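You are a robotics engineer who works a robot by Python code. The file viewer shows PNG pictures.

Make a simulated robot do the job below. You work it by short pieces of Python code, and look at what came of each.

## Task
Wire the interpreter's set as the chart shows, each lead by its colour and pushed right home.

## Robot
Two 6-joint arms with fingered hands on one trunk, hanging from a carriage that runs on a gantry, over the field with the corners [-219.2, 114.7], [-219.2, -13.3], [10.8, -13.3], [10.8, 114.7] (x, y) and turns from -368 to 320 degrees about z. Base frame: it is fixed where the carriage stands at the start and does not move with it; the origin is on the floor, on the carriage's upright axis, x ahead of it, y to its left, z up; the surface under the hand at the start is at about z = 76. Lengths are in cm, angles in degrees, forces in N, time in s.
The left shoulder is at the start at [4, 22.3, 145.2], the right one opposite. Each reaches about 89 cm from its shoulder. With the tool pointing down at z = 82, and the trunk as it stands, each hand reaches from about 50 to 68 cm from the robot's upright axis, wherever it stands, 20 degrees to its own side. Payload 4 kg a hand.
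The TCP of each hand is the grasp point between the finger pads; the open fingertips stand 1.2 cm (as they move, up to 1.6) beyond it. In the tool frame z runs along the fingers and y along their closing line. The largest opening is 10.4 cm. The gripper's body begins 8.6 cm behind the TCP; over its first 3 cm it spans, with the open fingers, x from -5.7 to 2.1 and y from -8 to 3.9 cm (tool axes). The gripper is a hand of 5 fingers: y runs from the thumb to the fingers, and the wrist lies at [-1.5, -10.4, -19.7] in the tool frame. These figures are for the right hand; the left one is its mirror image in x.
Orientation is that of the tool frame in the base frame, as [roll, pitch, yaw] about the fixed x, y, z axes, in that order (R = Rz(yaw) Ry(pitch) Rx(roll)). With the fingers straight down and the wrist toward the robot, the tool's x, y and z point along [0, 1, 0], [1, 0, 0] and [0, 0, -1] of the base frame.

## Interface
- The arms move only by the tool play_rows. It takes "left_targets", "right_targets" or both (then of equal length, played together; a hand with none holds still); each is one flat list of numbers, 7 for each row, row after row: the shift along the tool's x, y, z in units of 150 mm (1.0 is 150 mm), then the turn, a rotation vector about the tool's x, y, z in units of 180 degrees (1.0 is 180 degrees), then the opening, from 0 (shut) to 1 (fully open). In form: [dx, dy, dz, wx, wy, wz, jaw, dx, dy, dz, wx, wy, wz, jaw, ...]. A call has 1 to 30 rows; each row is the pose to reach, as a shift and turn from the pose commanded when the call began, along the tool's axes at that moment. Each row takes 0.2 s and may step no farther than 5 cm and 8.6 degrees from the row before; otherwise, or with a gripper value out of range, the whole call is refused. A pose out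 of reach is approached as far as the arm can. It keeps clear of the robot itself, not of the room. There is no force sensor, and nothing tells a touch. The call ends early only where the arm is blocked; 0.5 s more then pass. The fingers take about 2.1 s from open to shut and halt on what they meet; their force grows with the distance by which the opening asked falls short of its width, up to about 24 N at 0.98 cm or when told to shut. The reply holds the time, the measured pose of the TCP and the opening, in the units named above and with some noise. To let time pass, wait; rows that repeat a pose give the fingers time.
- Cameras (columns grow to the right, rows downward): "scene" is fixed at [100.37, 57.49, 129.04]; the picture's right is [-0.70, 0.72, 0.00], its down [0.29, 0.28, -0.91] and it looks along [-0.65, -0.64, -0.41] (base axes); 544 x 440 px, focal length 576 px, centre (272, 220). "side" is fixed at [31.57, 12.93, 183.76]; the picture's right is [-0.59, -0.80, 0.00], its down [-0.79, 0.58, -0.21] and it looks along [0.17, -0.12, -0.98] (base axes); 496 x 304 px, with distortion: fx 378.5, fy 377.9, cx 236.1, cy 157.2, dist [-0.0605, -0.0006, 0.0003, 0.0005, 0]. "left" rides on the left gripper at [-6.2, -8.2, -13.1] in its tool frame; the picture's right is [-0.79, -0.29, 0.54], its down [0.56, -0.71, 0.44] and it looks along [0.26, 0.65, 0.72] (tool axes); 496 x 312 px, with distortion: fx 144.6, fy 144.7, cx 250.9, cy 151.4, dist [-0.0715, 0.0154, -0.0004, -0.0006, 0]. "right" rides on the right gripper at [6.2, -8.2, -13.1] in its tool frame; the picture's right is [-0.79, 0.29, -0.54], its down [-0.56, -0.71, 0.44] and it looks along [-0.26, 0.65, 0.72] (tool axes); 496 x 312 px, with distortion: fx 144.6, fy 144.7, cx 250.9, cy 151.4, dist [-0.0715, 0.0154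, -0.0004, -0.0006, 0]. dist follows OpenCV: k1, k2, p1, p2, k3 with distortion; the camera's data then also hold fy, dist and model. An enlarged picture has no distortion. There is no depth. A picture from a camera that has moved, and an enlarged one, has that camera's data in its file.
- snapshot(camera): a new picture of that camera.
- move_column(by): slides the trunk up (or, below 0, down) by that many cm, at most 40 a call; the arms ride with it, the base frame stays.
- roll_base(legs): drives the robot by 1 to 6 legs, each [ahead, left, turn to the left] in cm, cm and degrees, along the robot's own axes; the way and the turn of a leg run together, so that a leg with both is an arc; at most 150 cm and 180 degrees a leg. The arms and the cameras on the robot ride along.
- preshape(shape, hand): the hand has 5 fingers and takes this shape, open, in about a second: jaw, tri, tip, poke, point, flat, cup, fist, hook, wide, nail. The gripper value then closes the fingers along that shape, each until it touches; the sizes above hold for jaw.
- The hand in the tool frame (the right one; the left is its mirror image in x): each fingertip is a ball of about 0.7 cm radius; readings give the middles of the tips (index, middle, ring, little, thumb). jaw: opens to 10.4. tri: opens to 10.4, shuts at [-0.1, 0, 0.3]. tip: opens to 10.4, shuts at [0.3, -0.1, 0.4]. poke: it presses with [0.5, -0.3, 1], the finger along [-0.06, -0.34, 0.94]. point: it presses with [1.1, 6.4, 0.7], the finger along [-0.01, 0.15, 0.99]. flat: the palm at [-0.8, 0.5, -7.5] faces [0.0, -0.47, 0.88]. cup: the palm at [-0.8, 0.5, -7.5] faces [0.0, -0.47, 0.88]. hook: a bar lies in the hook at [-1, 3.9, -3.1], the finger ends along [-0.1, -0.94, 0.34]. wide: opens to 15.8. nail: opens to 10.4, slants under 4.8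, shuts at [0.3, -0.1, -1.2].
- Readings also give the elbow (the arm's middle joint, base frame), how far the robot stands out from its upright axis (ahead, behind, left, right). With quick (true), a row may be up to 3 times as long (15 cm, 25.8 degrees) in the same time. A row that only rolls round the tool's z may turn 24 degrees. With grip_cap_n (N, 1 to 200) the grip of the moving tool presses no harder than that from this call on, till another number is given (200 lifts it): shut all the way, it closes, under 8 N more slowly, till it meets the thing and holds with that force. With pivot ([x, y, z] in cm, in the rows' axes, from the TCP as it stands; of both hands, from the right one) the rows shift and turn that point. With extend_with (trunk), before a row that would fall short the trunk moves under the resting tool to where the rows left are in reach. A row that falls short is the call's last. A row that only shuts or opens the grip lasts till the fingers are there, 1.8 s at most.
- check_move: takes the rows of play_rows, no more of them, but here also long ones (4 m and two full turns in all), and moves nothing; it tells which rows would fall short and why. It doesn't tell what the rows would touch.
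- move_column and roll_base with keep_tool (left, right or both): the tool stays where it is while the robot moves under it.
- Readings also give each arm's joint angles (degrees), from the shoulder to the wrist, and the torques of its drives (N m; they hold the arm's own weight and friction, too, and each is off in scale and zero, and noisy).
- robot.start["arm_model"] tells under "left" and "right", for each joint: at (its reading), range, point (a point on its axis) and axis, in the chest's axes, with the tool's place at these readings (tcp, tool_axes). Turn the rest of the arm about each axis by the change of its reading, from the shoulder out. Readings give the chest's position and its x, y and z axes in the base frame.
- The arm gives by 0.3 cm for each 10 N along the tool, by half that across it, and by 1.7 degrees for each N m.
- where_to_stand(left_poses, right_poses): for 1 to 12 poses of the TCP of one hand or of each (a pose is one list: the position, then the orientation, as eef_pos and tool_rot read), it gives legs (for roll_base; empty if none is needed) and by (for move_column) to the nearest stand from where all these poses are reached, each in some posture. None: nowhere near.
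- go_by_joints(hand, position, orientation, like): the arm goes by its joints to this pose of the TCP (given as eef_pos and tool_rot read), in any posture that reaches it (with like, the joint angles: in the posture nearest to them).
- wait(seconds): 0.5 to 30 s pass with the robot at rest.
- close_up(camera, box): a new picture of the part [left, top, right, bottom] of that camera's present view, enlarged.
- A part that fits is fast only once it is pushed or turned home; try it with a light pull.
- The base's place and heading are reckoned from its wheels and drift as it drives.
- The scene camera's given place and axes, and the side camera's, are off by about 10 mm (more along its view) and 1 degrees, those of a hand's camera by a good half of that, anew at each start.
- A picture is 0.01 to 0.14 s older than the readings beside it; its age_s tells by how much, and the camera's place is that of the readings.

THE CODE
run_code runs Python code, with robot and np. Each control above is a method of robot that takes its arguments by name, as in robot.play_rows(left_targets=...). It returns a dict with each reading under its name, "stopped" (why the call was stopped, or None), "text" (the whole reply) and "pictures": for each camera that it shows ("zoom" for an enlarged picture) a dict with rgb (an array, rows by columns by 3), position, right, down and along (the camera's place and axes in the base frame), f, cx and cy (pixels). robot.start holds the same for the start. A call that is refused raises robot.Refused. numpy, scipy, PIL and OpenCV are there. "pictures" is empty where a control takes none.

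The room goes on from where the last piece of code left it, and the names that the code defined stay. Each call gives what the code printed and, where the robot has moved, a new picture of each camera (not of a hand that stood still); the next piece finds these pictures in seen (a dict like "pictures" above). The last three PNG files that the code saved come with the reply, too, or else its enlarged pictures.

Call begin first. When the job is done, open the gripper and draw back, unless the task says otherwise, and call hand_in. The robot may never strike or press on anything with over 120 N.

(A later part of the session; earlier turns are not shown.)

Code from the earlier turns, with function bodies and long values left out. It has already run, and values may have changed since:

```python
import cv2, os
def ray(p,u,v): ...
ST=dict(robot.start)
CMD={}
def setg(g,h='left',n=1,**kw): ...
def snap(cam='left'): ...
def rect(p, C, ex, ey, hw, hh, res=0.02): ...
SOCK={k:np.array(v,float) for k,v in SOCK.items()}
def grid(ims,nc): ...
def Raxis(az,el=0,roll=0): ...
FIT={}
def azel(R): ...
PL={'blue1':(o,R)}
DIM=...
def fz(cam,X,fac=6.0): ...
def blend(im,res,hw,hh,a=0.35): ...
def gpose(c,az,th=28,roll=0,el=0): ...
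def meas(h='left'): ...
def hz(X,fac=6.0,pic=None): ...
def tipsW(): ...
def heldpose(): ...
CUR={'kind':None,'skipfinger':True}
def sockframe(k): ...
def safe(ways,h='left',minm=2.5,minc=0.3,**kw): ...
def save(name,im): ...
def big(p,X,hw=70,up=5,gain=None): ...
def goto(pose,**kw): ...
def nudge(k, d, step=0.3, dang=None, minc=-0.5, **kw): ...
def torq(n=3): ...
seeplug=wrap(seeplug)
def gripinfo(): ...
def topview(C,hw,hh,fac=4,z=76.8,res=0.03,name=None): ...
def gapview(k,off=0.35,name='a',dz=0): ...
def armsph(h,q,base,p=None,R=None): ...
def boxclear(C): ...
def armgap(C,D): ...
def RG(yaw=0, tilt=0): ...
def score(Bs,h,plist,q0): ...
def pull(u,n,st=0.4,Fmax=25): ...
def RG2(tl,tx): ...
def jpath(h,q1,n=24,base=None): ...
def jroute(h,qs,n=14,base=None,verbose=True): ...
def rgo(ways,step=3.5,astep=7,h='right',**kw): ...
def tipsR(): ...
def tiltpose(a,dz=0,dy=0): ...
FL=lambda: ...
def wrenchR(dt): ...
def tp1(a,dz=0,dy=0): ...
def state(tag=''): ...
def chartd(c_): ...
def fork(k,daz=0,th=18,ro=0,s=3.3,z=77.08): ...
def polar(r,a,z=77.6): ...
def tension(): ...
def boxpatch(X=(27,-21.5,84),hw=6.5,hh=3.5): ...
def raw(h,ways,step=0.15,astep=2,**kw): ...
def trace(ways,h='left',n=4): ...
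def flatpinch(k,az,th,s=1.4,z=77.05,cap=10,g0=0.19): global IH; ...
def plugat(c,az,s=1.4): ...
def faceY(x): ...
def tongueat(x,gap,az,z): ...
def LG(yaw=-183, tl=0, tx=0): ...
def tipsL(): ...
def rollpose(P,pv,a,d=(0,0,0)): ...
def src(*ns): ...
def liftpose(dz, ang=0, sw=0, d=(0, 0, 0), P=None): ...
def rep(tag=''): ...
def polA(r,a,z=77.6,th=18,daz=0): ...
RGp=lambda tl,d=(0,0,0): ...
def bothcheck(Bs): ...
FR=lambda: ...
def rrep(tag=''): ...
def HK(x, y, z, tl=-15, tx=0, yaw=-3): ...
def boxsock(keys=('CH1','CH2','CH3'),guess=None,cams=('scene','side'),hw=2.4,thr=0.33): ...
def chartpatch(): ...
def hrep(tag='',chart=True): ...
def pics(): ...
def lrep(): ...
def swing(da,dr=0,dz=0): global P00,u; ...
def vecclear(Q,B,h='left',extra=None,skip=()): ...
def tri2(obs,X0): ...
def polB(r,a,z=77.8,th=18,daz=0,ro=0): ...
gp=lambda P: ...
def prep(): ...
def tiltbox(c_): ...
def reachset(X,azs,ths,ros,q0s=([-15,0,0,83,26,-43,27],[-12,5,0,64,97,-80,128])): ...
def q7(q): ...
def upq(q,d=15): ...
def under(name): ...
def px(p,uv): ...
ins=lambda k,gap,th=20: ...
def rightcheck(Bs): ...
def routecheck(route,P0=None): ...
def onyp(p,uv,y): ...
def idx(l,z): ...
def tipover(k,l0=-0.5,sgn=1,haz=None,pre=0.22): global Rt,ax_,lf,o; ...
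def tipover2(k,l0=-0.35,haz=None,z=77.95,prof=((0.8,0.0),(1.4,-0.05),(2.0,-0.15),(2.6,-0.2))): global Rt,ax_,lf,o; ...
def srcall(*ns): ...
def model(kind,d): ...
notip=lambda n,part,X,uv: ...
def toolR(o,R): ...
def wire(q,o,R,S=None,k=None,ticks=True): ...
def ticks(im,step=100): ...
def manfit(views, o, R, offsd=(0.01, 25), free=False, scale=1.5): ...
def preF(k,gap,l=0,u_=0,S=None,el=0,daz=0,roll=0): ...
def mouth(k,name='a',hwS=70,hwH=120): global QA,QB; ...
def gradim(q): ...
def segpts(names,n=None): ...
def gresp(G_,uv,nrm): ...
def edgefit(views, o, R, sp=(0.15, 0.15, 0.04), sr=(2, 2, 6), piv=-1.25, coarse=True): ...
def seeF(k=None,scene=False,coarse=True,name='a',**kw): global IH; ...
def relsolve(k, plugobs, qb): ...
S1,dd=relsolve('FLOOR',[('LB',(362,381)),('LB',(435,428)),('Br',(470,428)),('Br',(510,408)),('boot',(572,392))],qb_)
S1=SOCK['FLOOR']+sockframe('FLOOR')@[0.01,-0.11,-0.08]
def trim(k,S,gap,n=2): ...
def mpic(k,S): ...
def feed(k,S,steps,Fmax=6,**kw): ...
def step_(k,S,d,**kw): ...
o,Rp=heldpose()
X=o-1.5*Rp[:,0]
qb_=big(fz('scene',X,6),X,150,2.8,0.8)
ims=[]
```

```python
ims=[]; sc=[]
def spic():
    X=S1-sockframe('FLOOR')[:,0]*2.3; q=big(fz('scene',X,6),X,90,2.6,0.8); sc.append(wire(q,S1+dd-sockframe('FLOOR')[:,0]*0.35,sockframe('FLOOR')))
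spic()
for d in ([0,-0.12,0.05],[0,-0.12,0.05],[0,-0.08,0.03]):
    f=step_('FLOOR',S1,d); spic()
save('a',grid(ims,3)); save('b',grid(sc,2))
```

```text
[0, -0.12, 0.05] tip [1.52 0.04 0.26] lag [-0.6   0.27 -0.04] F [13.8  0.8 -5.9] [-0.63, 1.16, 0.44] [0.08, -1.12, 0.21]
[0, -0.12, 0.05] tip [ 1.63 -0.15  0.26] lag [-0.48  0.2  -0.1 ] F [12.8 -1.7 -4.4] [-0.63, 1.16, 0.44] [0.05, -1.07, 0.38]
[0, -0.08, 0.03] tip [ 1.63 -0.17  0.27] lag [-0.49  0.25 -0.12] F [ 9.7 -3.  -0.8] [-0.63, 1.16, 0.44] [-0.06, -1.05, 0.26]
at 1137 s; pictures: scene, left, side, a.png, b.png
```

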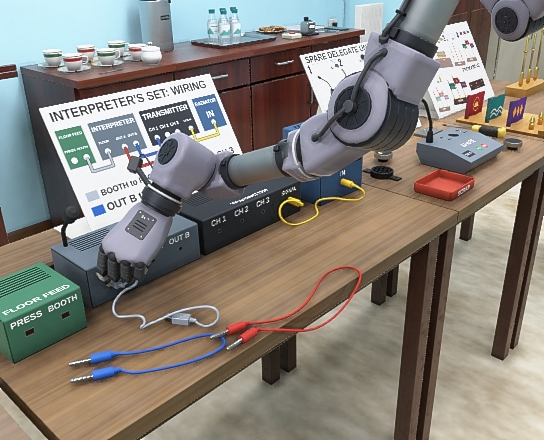

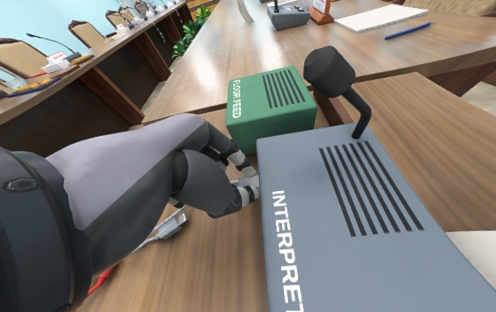

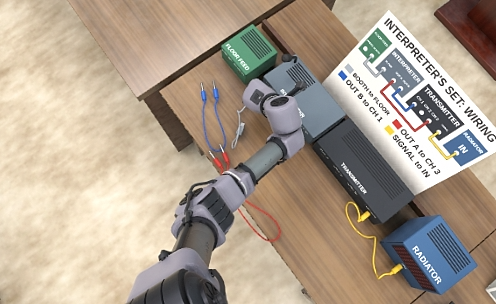

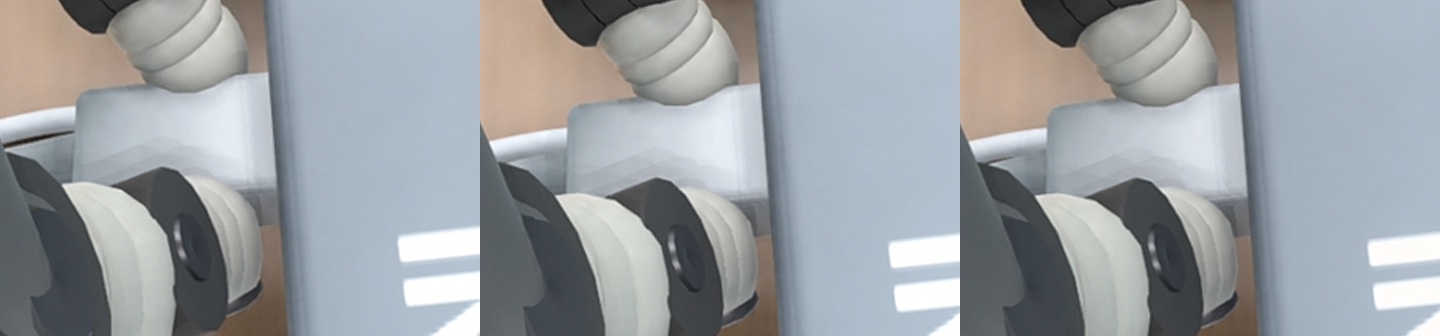

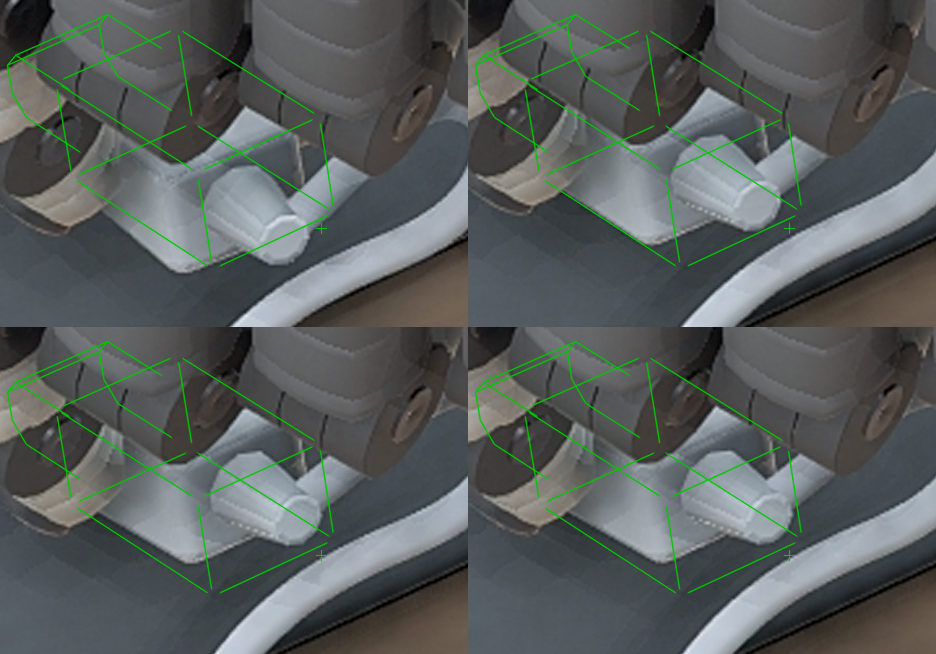

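```python
ims=[]; sc=[]
for d in ([0.2,0.03,0],[0.15,0,0]):
    f=step_('FLOOR',S1,d); spic()
step_('FLOOR',S1,[-0.8,0.15,-0.08],grip_cap_n=14); step_('FLOOR',S1,[-0.3,0.05,0]); spic(); step_('FLOOR',S1,[0.22,0,0]); spic()
setg(0.24,n=2,grip_cap_n=200); nudge('FLOOR',[-0.6,0,2.6],step=0.6); nudge('FLOOR',[-1.5,0,1.5],step=1.0)
save('b',grid(sc,2)); gapview('FLOOR'); X=S1-sockframe('FLOOR')[:,0]*1.5; save('c',big(fz('scene',X,6),X,130,3,0.8)['rgb'])
```

```text
[0.2, 0.03, 0] tip [ 1.68 -0.24  0.14] lag [-0.64  0.14 -0.25] F [15.2 -0.7 -4.4] [-0.63, 1.16, 0.44] [0.09, -1.14, 0.23]
[0.15, 0, 0] tip [ 1.7  -0.24  0.13] lag [-0.76  0.15 -0.25] F [15.5 -3.1 -3.9] [-0.63, 1.16, 0.44] [0.09, -1.14, 0.23]
[-0.8, 0.15, -0.08] tip [ 1.63 -0.11  0.21] lag [-0.03  0.15 -0.12] F [ 4.1 -1.5  1. ] [-0.63, 1.16, 0.44] [0.0, -1.2, 0.37]
[-0.3, 0.05, 0] tip [ 1.51 -0.09  0.19] lag [ 0.15  0.11 -0.14] F [ 0.7 -1.2  2.1] [-0.63, 1.16, 0.44] [0.0, -1.2, 0.37]
[0.22, 0, 0] tip [ 1.47 -0.23  0.26] lag [-0.11 -0.02 -0.07] F [ 4.7 -1.2  0.3] [-0.63, 1.16, 0.44] [0.0, -1.2, 0.37]
sim: margin 31.7 err 0.0 q [  5.  22.  67. -19. -66. 124.] clear (2.9, 'thumb', 'interp')
sim: margin 33.3 err 0.0 q [  1.  23.  74. -17. -70. 124.] clear (5.0, 'thumb', 'interp')
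sim: margin 33.2 err 0.0 q [  1.  23.  74. -17. -70. 124.] clear (5.0, 'thumb', 'interp')
cam off face 0.4196706092432956 dist 21.16483864582039
at 1146 s; pictures: scene, left, side, b.png, a.png, c.png
```

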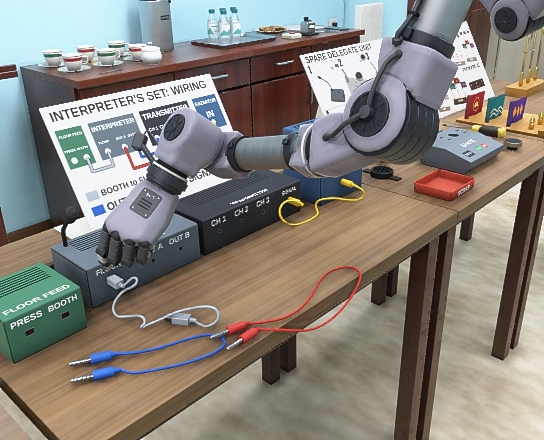

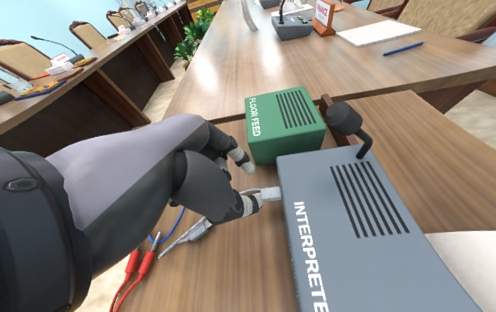

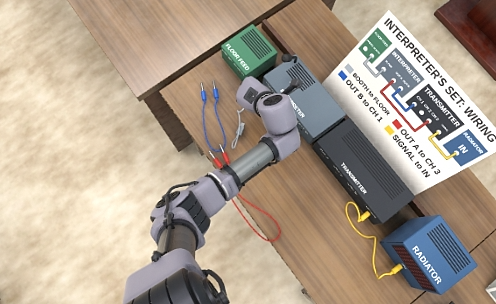

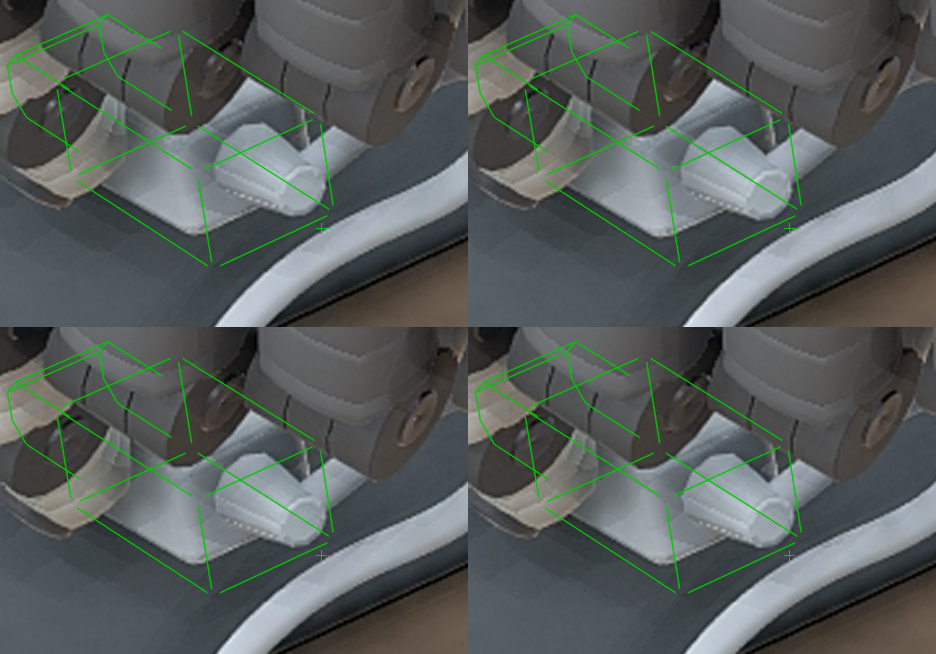

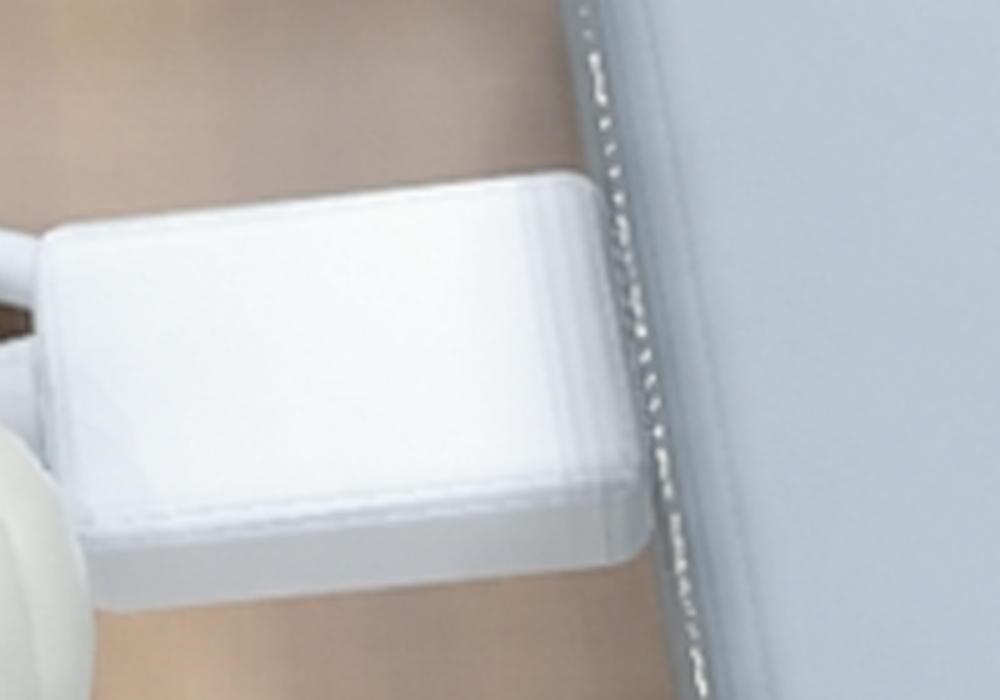

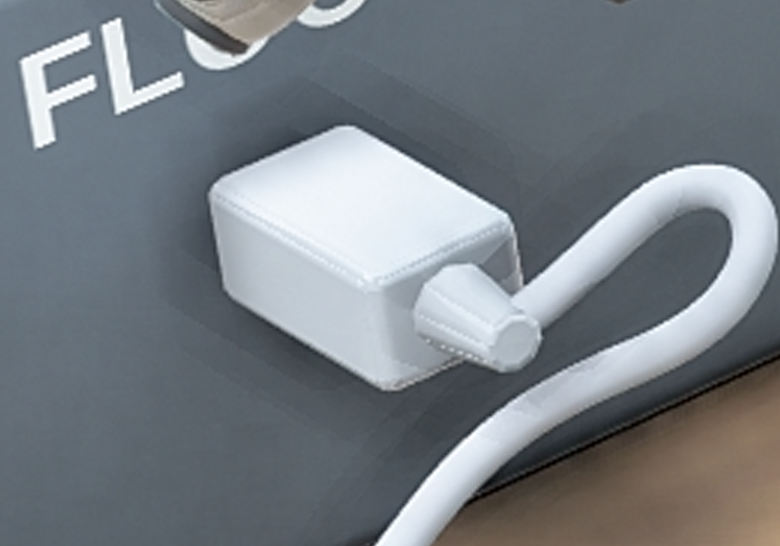

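```python
safe([gpose([56,-1,86],-70,17)],step=2,minc=1.0)
save('a',hz([58,-5,77],2.6)['rgb']); save('b',fz('scene',[57,-4,77],5)['rgb'])
p_=fz('scene',[60,-6,77],2.3); save('c',blend(rect(p_,[60,-6,76.6],[1,0,0],[0,-1,0],15,12,0.035),0.035,15,12,0.25))
```

```text
sim: margin 22.2 err 0.0 q [-19.  23.  99. -12. -93. 140.] clear (6.7, 'thumb', 'interp')
at 1148 s; pictures: scene, left, side, a.png, b.png, c.png
```

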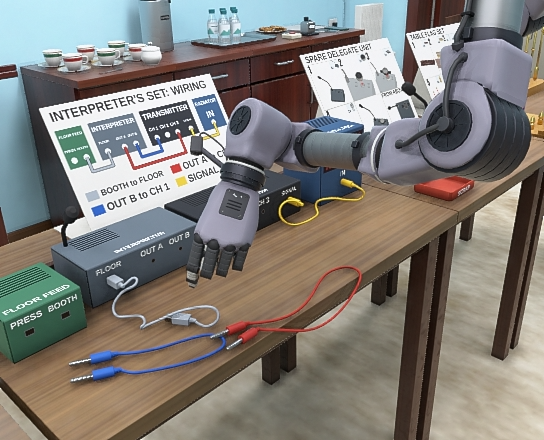

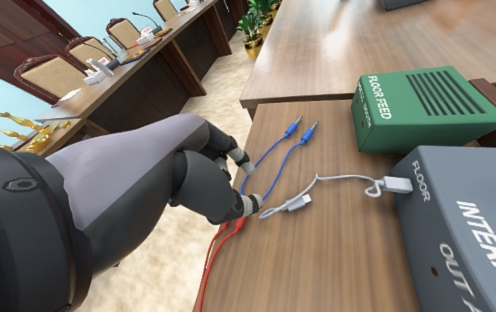

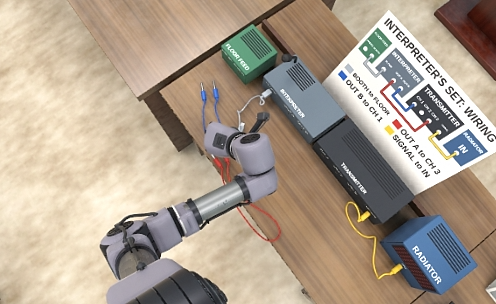

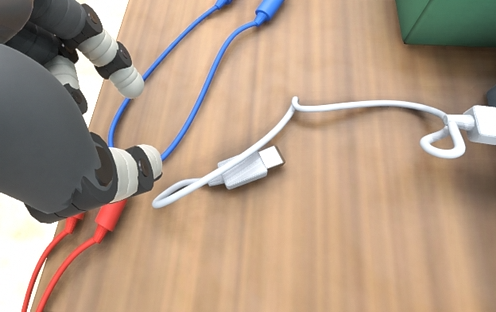

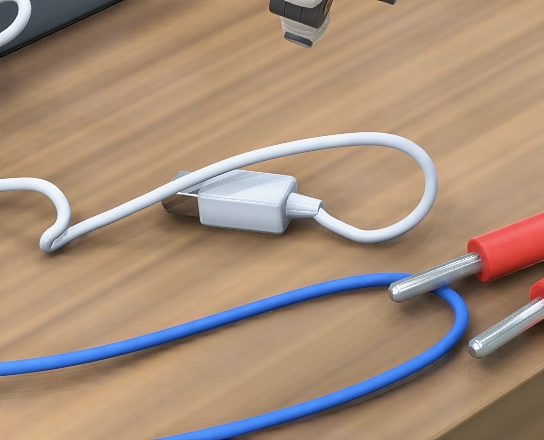

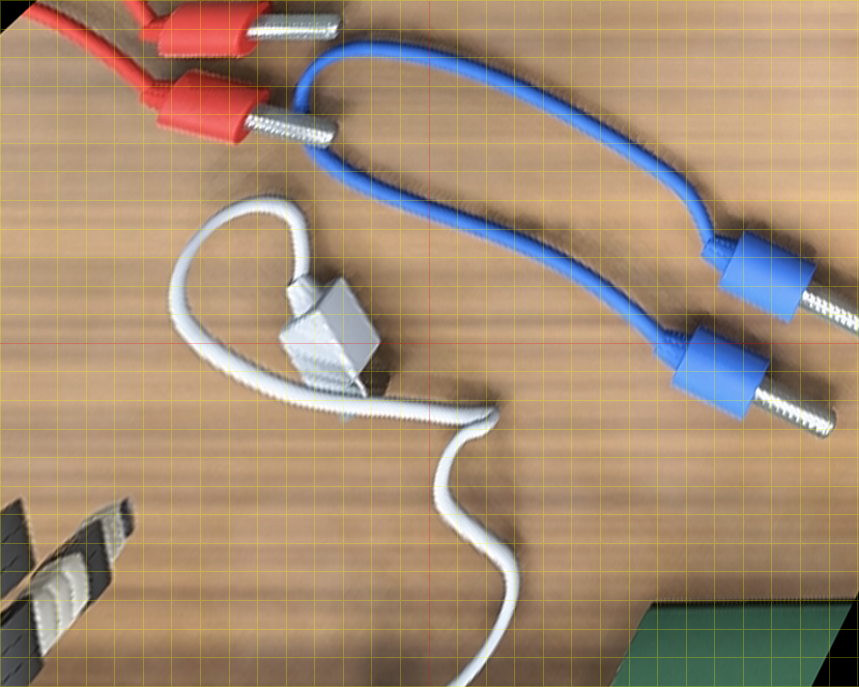

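```python
pa=hz([58,-5,77],2.6); pb=fz('scene',[57,-4,77],5)
ca=np.array([(208,181),(190,180),(172,187),(158,198),(156,205),(170,200),(195,187),(220,172),(240,158),(260,145),(278,129),(292,112),(296,101)],float)
cb=np.array([(322,212),(345,232),(375,238),(405,226),(428,200),(432,175),(415,150),(385,139),(340,140),(290,148),(240,162),(190,182),(140,205),(95,226),(50,245)],float)
from scipy.interpolate import splprep,splev
def dens(c): t,_=splprep(c.T,s=2,k=3); return np.array(splev(np.linspace(0,1,300),t)).T
DA=dens(ca); RA=[ray(pa,*u) for u in DA]
for ub in cb:
    o2_,d2=ray(pb,*ub); best=[]
    ds=[]
    for (o1,d1) in RA:
        n=np.cross(d1,d2); ds.append((o2_-o1)@n/np.linalg.norm(n))
    ds=np.array(ds); out=[]
    for i in np.where(ds[:-1]*ds[1:]<0)[0]:
        o1,d1=RA[i]; t=np.linalg.lstsq(np.c_[d1,-d2],o2_-o1,rcond=None)[0]; out.append(np.round(o1+t[0]*d1,1).tolist())
    print(ub,out)
PL['grey1']=(np.array([57.6,-6.6,76.83]),Raxis(-62))
ims=seeplug('grey1',['scene'],sp=(.6,.6,.1),sr=(4,3,10)); save('a',np.hstack([cv2.resize(i,(450,330)) for i in ims]))
```

```text
[322. 212.] [[55.6, -3.3, 76.8], [55.6, -3.2, 76.8]]
[345. 232.] [[55.5, -2.2, 76.5], [55.2, -2.6, 76.2]]
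[375. 238.] [[55.1, -1.4, 76.5], [54.7, -1.8, 76.1]]
[405. 226.] [[54.4, -0.7, 76.9], [54.0, -1.1, 76.5]]
[428. 200.] [[53.6, -0.4, 77.6], [53.4, -0.6, 77.4]]
[432. 175.] []
[415. 150.] [[53.6, -0.9, 79.2], [53.4, -1.1, 79.0]]
[385. 139.] [[54.2, -1.6, 79.6], [53.9, -1.9, 79.3]]
[340. 140.] [[55.0, -2.8, 79.4], [54.7, -3.1, 79.2]]
[290. 148.] [[55.8, -4.2, 78.9]]
[240. 162.] [[57.0, -5.3, 78.5]]
[190. 182.] [[58.2, -6.4, 77.9]]
[140. 205.] [[59.4, -7.3, 77.2]]
[ 95. 226.] [[60.7, -8.1, 76.7]]
[ 50. 245.] [[62.1, -8.6, 76.5]]
fit score 99 [67, 79] | grey1 [57.44 -6.59 76.9 ] (-59.4, -0.2) moved [-0.16  0.01  0.07]
at 1148 s; pictures: a.png
```

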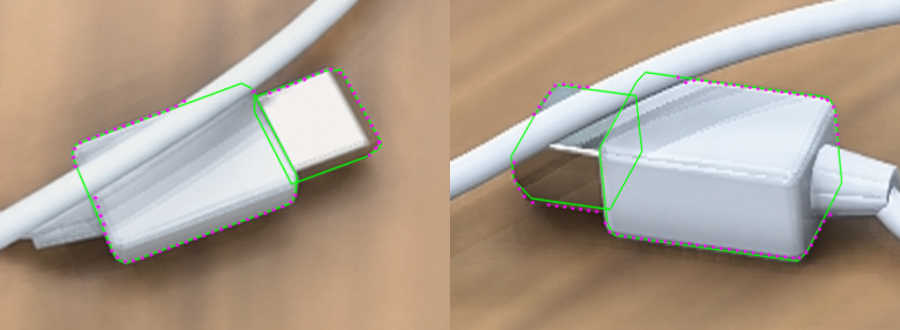

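```python
o,Rp=PL['grey1']; az=azel(Rp)[0]; lf=Raxis(az)[:,1]; c=o-1.4*Raxis(az)[:,0]; c[2]=76.97
setg(0.195,n=2,grip_cap_n=200); hd=az+3; ims=[]; sc=[]
def pic2(X): ims.append(hz(X,4)['rgb']); sc.append(fz('scene',X,6)['rgb'][60:380,60:500])
goto(gpose(c-2.55*lf+[0,0,3.6],hd,20),minc=0.8); safe([gpose(c-2.55*lf+[0,0,1.45],hd,20)],step=0.4,minc=0.8); pic2(c+[0,0,1])
safe([gpose(c-1.2*lf+[0,0,1.4],hd,20)],step=0.25,minc=0.8); pic2(c+[0,0,1])
safe([gpose(c+[0,0,1.35],hd,20)],step=0.25,minc=0.8); pic2(c+[0,0,1])
save('a',np.hstack(ims)); save('b',np.hstack(sc))
```

```text
sim: margin 21.7 err 0.0 q [ -2.  15.  76. -19. -89. 150.] clear (5.7, 'hand', 'table')
sim: margin 21.7 err 0.0 q [ -2.  14.  76. -19. -89. 150.] clear (5.7, 'hand', 'table')
sim: margin 20.3 err 0.0 q [ -1.  14.  70. -20. -85. 152.] clear (3.6, 'hand', 'table')
sim: margin 20.4 err 0.0 q [ -2.  15.  70. -19. -85. 152.] clear (3.5, 'hand', 'table')
sim: margin 20.4 err 0.02 q [ -3.  16.  71. -17. -84. 152.] clear (3.5, 'hand', 'table')
at 1155 s; pictures: scene, left, side, a.png, b.png
```

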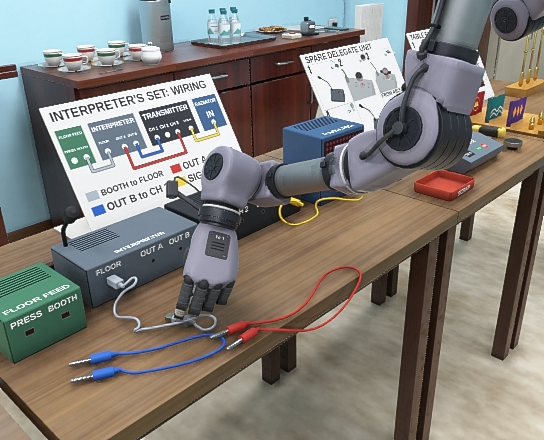

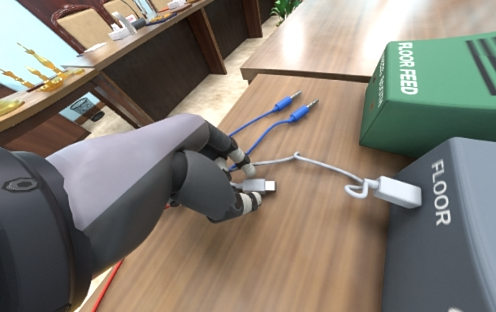

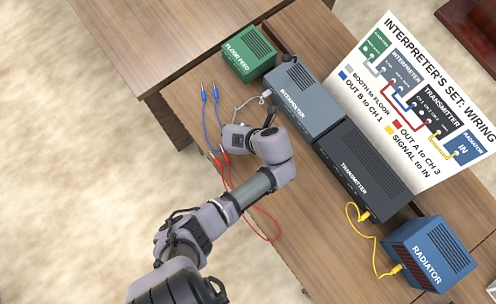

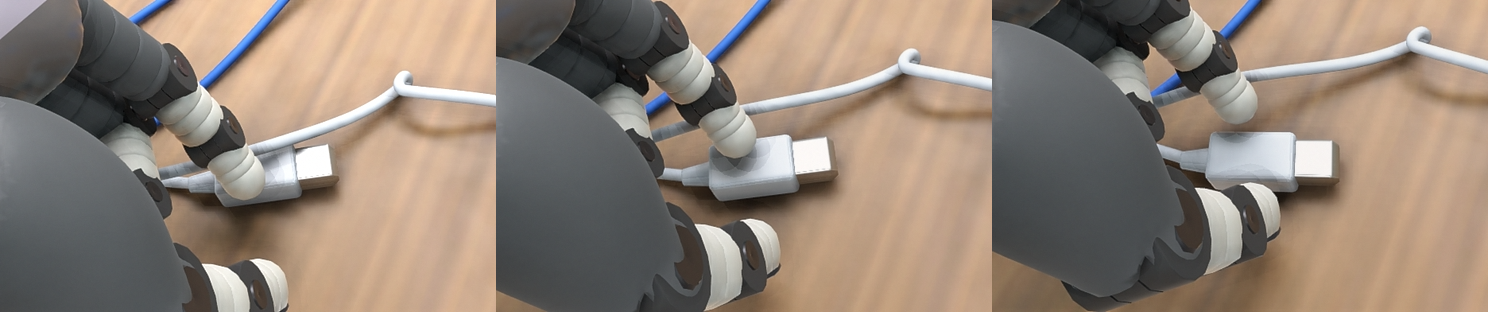

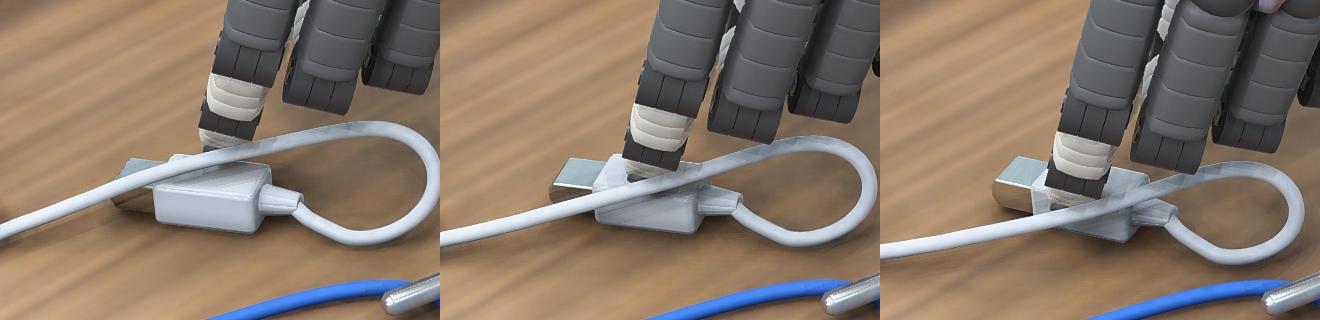

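```python
PL['grey1']=(PL['grey1'][0]+[-0.2,-0.1,0],Raxis(-72)); im=seeplug('grey1',[],sp=(.4,.4,.05),sr=(2,2,10))
o,Rp=PL['grey1']; az=azel(Rp)[0]; c=o-1.45*Raxis(az)[:,0]; c[2]=76.95; ims=[]; sc=[]
if FIT['score']>30:
    safe([gpose(c+[0,0,1.3],az+4,20)],step=0.25,astep=3,minc=0.8); pic2(c+[0,0,1]); safe([gpose(c,az+4,20)],step=0.3,minc=0.8); pic2(c+[0,0,1]); print(np.round(tipsW(),2))
    setg(0.0,n=3,grip_cap_n=5); setg(0.0,n=2,grip_cap_n=10); pic2(c+[0,0,1]); print('pinch',ST['left_finger_gap'],np.round(tipsW(),2))
    p,R=meas(); IH=(R.T@(o-p),R.T@Rp); save('a',np.hstack(ims)); save('b',np.hstack(sc))
    p,R=CMD['left']; safe([(p+[0,0,3.5],R)],step=0.6,minc=0.8); seeF(scene=True,name='c',sp=(.2,.2,.15),sr=(4,4,8)); gripinfo()
```

```text
fit score 70 [95] | grey1 [57.35 -6.76 76.87] (-68.0, 0.0) moved [ 0.1  -0.07 -0.03]
sim: margin 22.9 err 0.0 q [ -6.  17.  73. -19. -80. 147.] clear (3.4, 'hand', 'table')
sim: margin 24.6 err 0.0 q [ -5.  16.  69. -20. -77. 147.] clear (2.1, 'hand', 'table')
[[58.38 -4.68 76.82]
 [55.28 -6.31 76.96]]
pinch 1.03 [[58.15 -4.98 76.9 ]
 [55.67 -5.96 76.93]]
sim: margin 25.7 err 0.0 q [ -7.  18.  79. -17. -84. 145.] clear (3.8, 'hand', 'table')
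edgefit d [-0.19 -0.05 -0.07  2.13  1.54 -8.23] offs [-0.7  1.1] pts [78, 27] rms 0.67
azel (-76.3, -1.5) roll 0.5
gap 1.06 tip dist 2.85 s -1.37 -0.95 radial 1.46 1.37 tips above axis 0.12 lean 21.1
at 1161 s; pictures: scene, left, side, a.png, b.png, c.png
```

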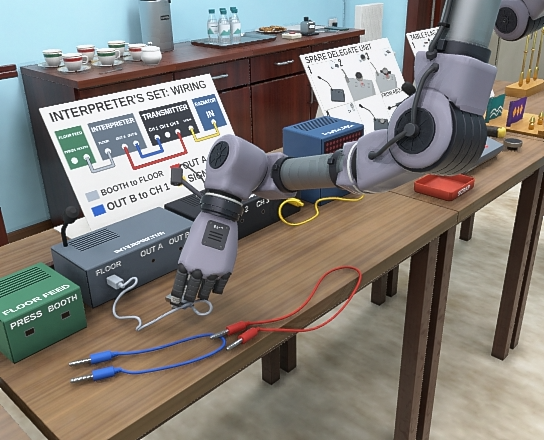

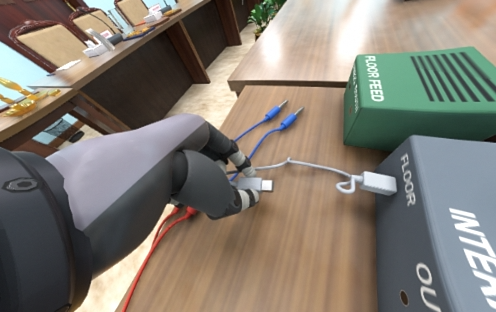

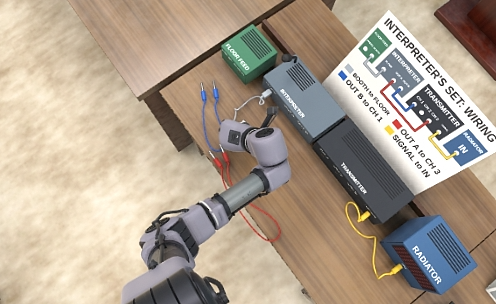

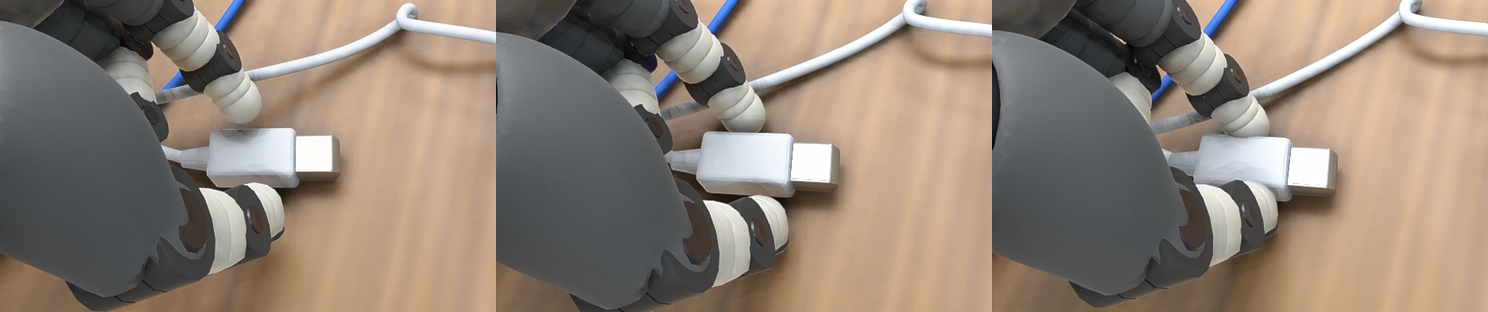

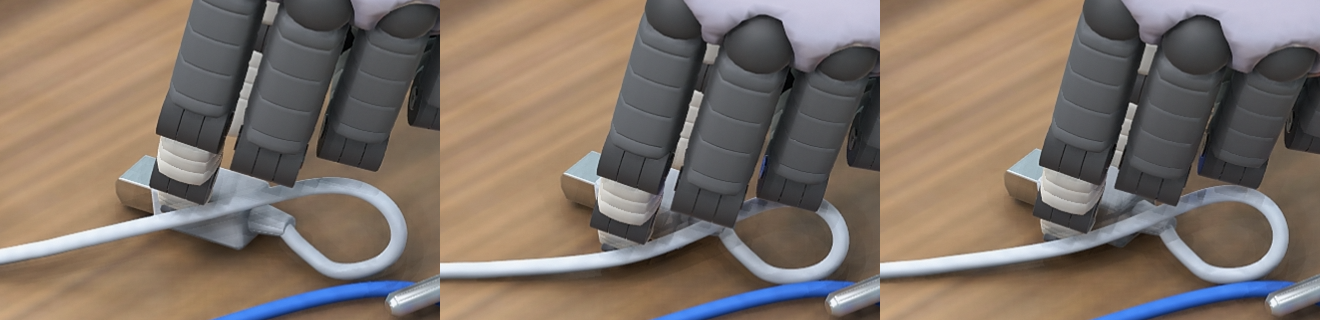

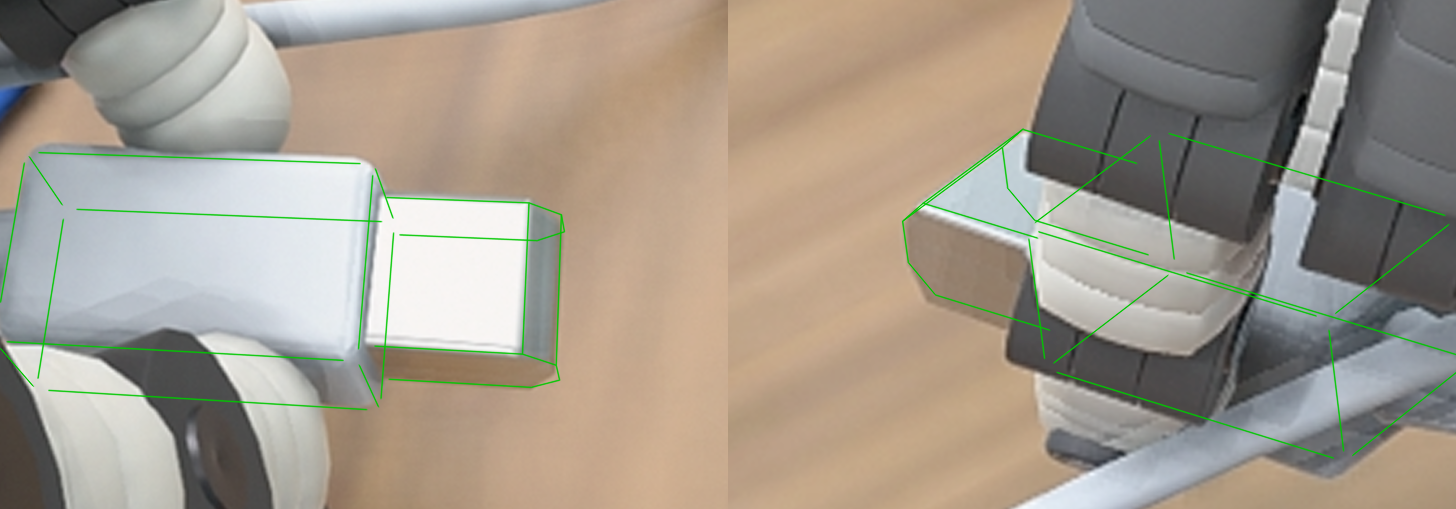

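```python
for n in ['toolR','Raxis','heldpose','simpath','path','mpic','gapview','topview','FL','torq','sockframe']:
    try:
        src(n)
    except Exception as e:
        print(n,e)
pic=snap(); print(ST['left_joints'] if 'left_joints' in ST else ST.keys())
save('a',pic['scene']['rgb'] if 'scene' in pic else None)
```

```text
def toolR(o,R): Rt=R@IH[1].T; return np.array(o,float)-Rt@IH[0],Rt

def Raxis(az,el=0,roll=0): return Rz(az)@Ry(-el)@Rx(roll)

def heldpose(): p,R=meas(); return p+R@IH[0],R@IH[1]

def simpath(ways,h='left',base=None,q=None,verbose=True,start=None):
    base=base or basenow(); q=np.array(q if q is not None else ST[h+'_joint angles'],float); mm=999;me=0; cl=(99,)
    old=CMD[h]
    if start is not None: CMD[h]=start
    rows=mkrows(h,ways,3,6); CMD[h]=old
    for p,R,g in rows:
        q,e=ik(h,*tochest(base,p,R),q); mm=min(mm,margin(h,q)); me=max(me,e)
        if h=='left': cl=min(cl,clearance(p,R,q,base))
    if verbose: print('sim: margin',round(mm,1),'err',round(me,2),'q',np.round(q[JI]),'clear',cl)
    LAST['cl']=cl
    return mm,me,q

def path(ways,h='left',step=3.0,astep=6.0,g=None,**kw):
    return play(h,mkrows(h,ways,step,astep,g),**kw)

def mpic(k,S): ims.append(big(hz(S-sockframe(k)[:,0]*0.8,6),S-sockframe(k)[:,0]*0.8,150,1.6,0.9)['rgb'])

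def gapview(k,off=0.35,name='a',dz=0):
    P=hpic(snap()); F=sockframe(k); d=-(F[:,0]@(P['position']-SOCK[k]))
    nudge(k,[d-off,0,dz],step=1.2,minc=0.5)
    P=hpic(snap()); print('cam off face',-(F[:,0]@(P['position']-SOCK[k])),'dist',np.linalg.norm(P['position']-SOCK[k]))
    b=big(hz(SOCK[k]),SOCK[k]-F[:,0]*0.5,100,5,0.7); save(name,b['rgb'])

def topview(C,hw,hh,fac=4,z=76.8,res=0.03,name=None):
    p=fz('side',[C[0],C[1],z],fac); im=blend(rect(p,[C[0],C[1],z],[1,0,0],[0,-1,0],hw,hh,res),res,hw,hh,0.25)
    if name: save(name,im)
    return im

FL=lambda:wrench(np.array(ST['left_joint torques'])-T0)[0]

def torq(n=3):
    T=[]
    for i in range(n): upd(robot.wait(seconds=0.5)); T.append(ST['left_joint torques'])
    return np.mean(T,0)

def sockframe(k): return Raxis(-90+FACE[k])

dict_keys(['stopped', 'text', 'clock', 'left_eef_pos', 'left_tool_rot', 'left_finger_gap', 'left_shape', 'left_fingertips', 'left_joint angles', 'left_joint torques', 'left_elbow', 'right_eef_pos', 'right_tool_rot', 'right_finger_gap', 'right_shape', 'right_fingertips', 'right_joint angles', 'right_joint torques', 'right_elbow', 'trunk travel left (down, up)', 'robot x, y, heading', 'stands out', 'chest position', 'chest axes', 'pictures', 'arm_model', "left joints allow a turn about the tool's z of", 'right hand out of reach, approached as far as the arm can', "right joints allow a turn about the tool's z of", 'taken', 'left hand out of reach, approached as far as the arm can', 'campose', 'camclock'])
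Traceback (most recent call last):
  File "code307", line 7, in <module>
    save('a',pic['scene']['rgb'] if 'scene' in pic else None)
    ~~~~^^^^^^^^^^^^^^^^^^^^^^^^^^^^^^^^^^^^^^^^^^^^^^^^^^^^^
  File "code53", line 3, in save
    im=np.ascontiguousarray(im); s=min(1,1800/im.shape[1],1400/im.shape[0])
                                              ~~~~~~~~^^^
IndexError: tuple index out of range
at 1161 s; pictures: none, as the robot has not moved
```

```python
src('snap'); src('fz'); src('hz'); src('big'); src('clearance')
pic=snap()
t=topview([55,-8],28,16,fac=2,res=0.05,name='a')
s=fz('scene',[60,-8,78],2.5); save('b',s['rgb'])
print(ST['left_joint angles'],meas(),heldpose())
```

```text
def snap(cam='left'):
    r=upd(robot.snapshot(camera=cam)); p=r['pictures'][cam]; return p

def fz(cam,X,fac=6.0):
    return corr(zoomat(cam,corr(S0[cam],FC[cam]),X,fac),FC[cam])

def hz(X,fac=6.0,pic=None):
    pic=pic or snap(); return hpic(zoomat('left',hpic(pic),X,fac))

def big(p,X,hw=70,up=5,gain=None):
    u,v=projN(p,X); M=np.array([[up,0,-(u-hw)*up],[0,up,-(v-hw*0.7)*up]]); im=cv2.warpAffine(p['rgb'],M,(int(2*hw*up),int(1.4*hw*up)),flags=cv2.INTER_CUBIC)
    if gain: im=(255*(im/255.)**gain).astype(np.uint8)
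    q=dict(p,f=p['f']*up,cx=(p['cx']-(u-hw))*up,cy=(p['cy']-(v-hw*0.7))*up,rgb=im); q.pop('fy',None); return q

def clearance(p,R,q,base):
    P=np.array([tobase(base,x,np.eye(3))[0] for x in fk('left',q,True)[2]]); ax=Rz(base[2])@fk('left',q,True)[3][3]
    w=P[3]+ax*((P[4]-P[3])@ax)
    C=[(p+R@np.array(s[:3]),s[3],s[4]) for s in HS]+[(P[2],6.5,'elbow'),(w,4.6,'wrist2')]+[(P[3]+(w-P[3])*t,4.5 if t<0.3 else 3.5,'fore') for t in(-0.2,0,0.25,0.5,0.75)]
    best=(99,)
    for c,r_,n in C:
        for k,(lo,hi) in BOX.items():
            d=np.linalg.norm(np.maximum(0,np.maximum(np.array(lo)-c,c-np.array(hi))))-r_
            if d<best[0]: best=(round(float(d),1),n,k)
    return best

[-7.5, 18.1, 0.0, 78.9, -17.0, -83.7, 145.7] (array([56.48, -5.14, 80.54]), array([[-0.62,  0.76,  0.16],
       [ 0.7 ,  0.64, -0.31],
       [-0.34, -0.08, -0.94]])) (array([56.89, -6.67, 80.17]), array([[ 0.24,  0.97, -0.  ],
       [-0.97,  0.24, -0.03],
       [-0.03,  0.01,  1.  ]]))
at 1161 s; pictures: a.png, b.png
```

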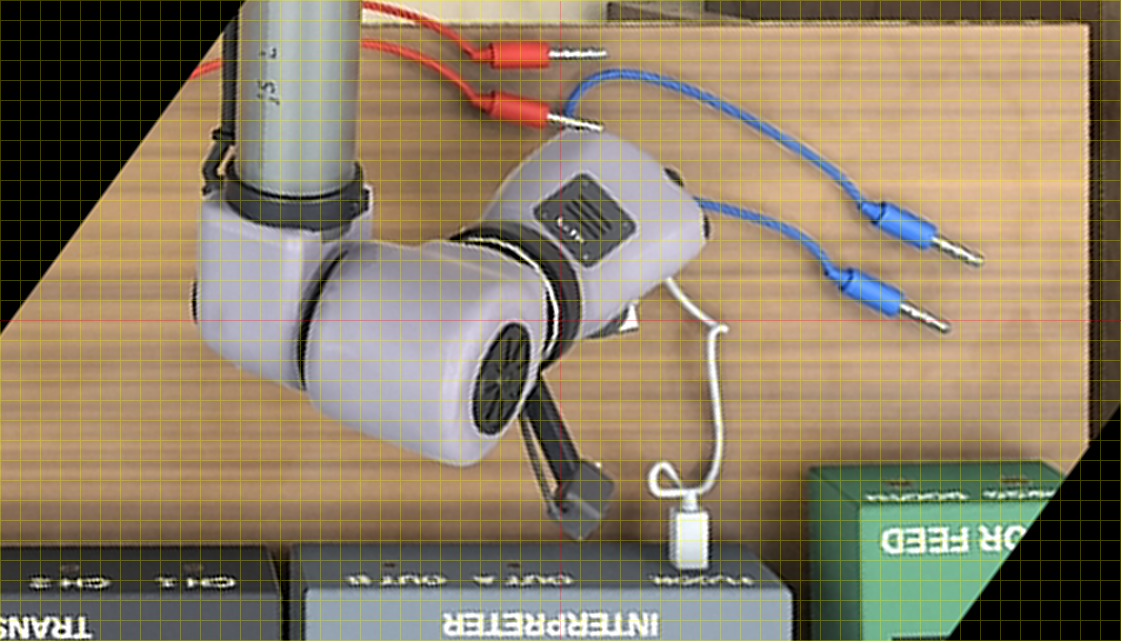

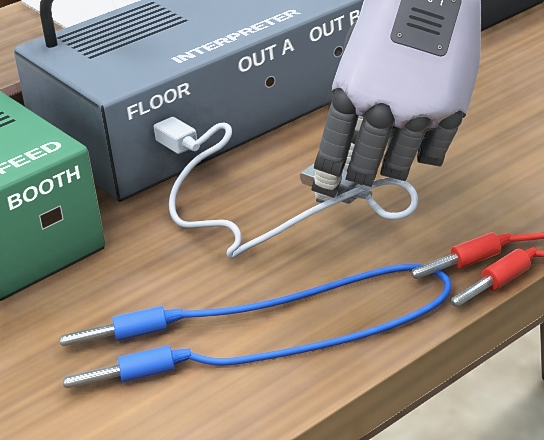

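```python
o,Rp=heldpose()
safe([toolR([58.5,-7,86],Raxis(-80))],step=1.5)
snap(); s=fz('scene',[62,-8,80],3); save('b',s['rgb']); seeF()
```

```text
sim: margin 26.0 err 0.0 q [-12.  25.  92. -11. -89. 143.] clear (8.3, 'hand', 'table')
edgefit d [ 0.01  0.04  0.03 -0.06  0.02 -1.12] offs [] pts [78] rms 0.54
azel (-81.3, 0.2) roll -0.2
at 1162 s; pictures: scene, left, side, b.png, a.png
```

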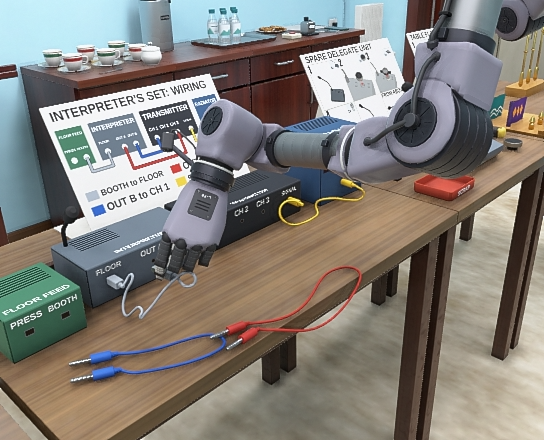

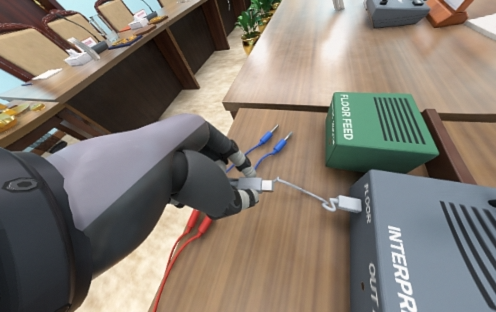

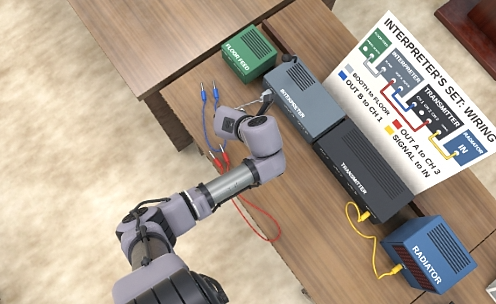

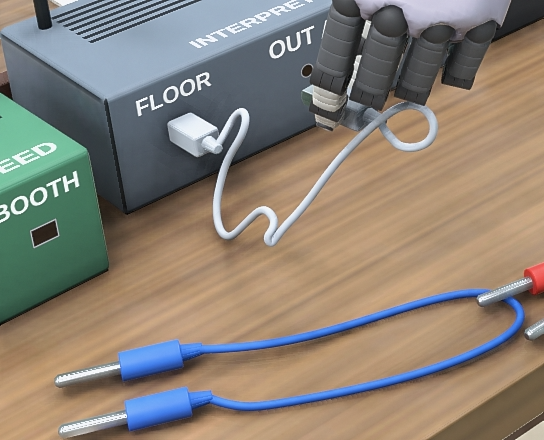

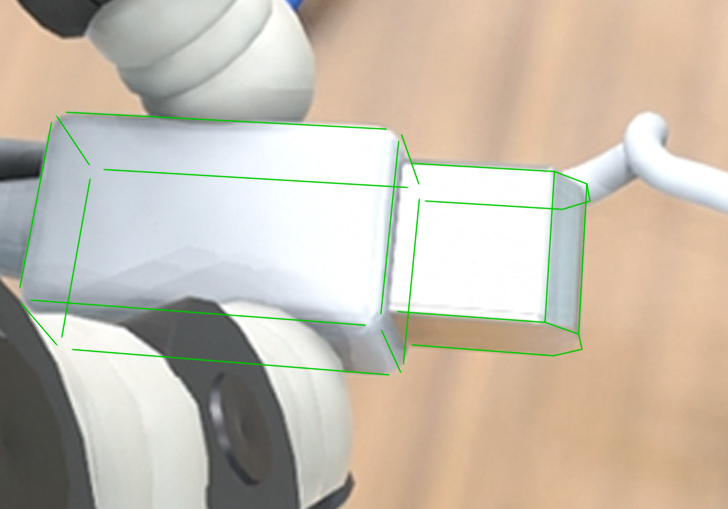

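```python
k='BOOTH'
safe([toolR([66,-8,86],Raxis(-85)),preF(k,4,u_=4)],step=1.5)
snap(); s=fz('scene',[66,-8,80],3); save('b',s['rgb']); seeF(k)
```

```text
sim: margin 28.9 err 0.0 q [ -6.  36.  71.  -1. -69. 134.] clear (6.6, 'thumb', 'green')
edgefit d [-0.   -0.    0.   -0.05 -0.12  0.05] offs [] pts [78] rms 0.56
azel (-88.3, 0.6) roll -0.1 tip [-3.88  0.03  3.82] | socket seen 0.59, at its height [ 0.02 -0.09  0.  ]
at 1165 s; pictures: scene, left, side, b.png, a.png
```

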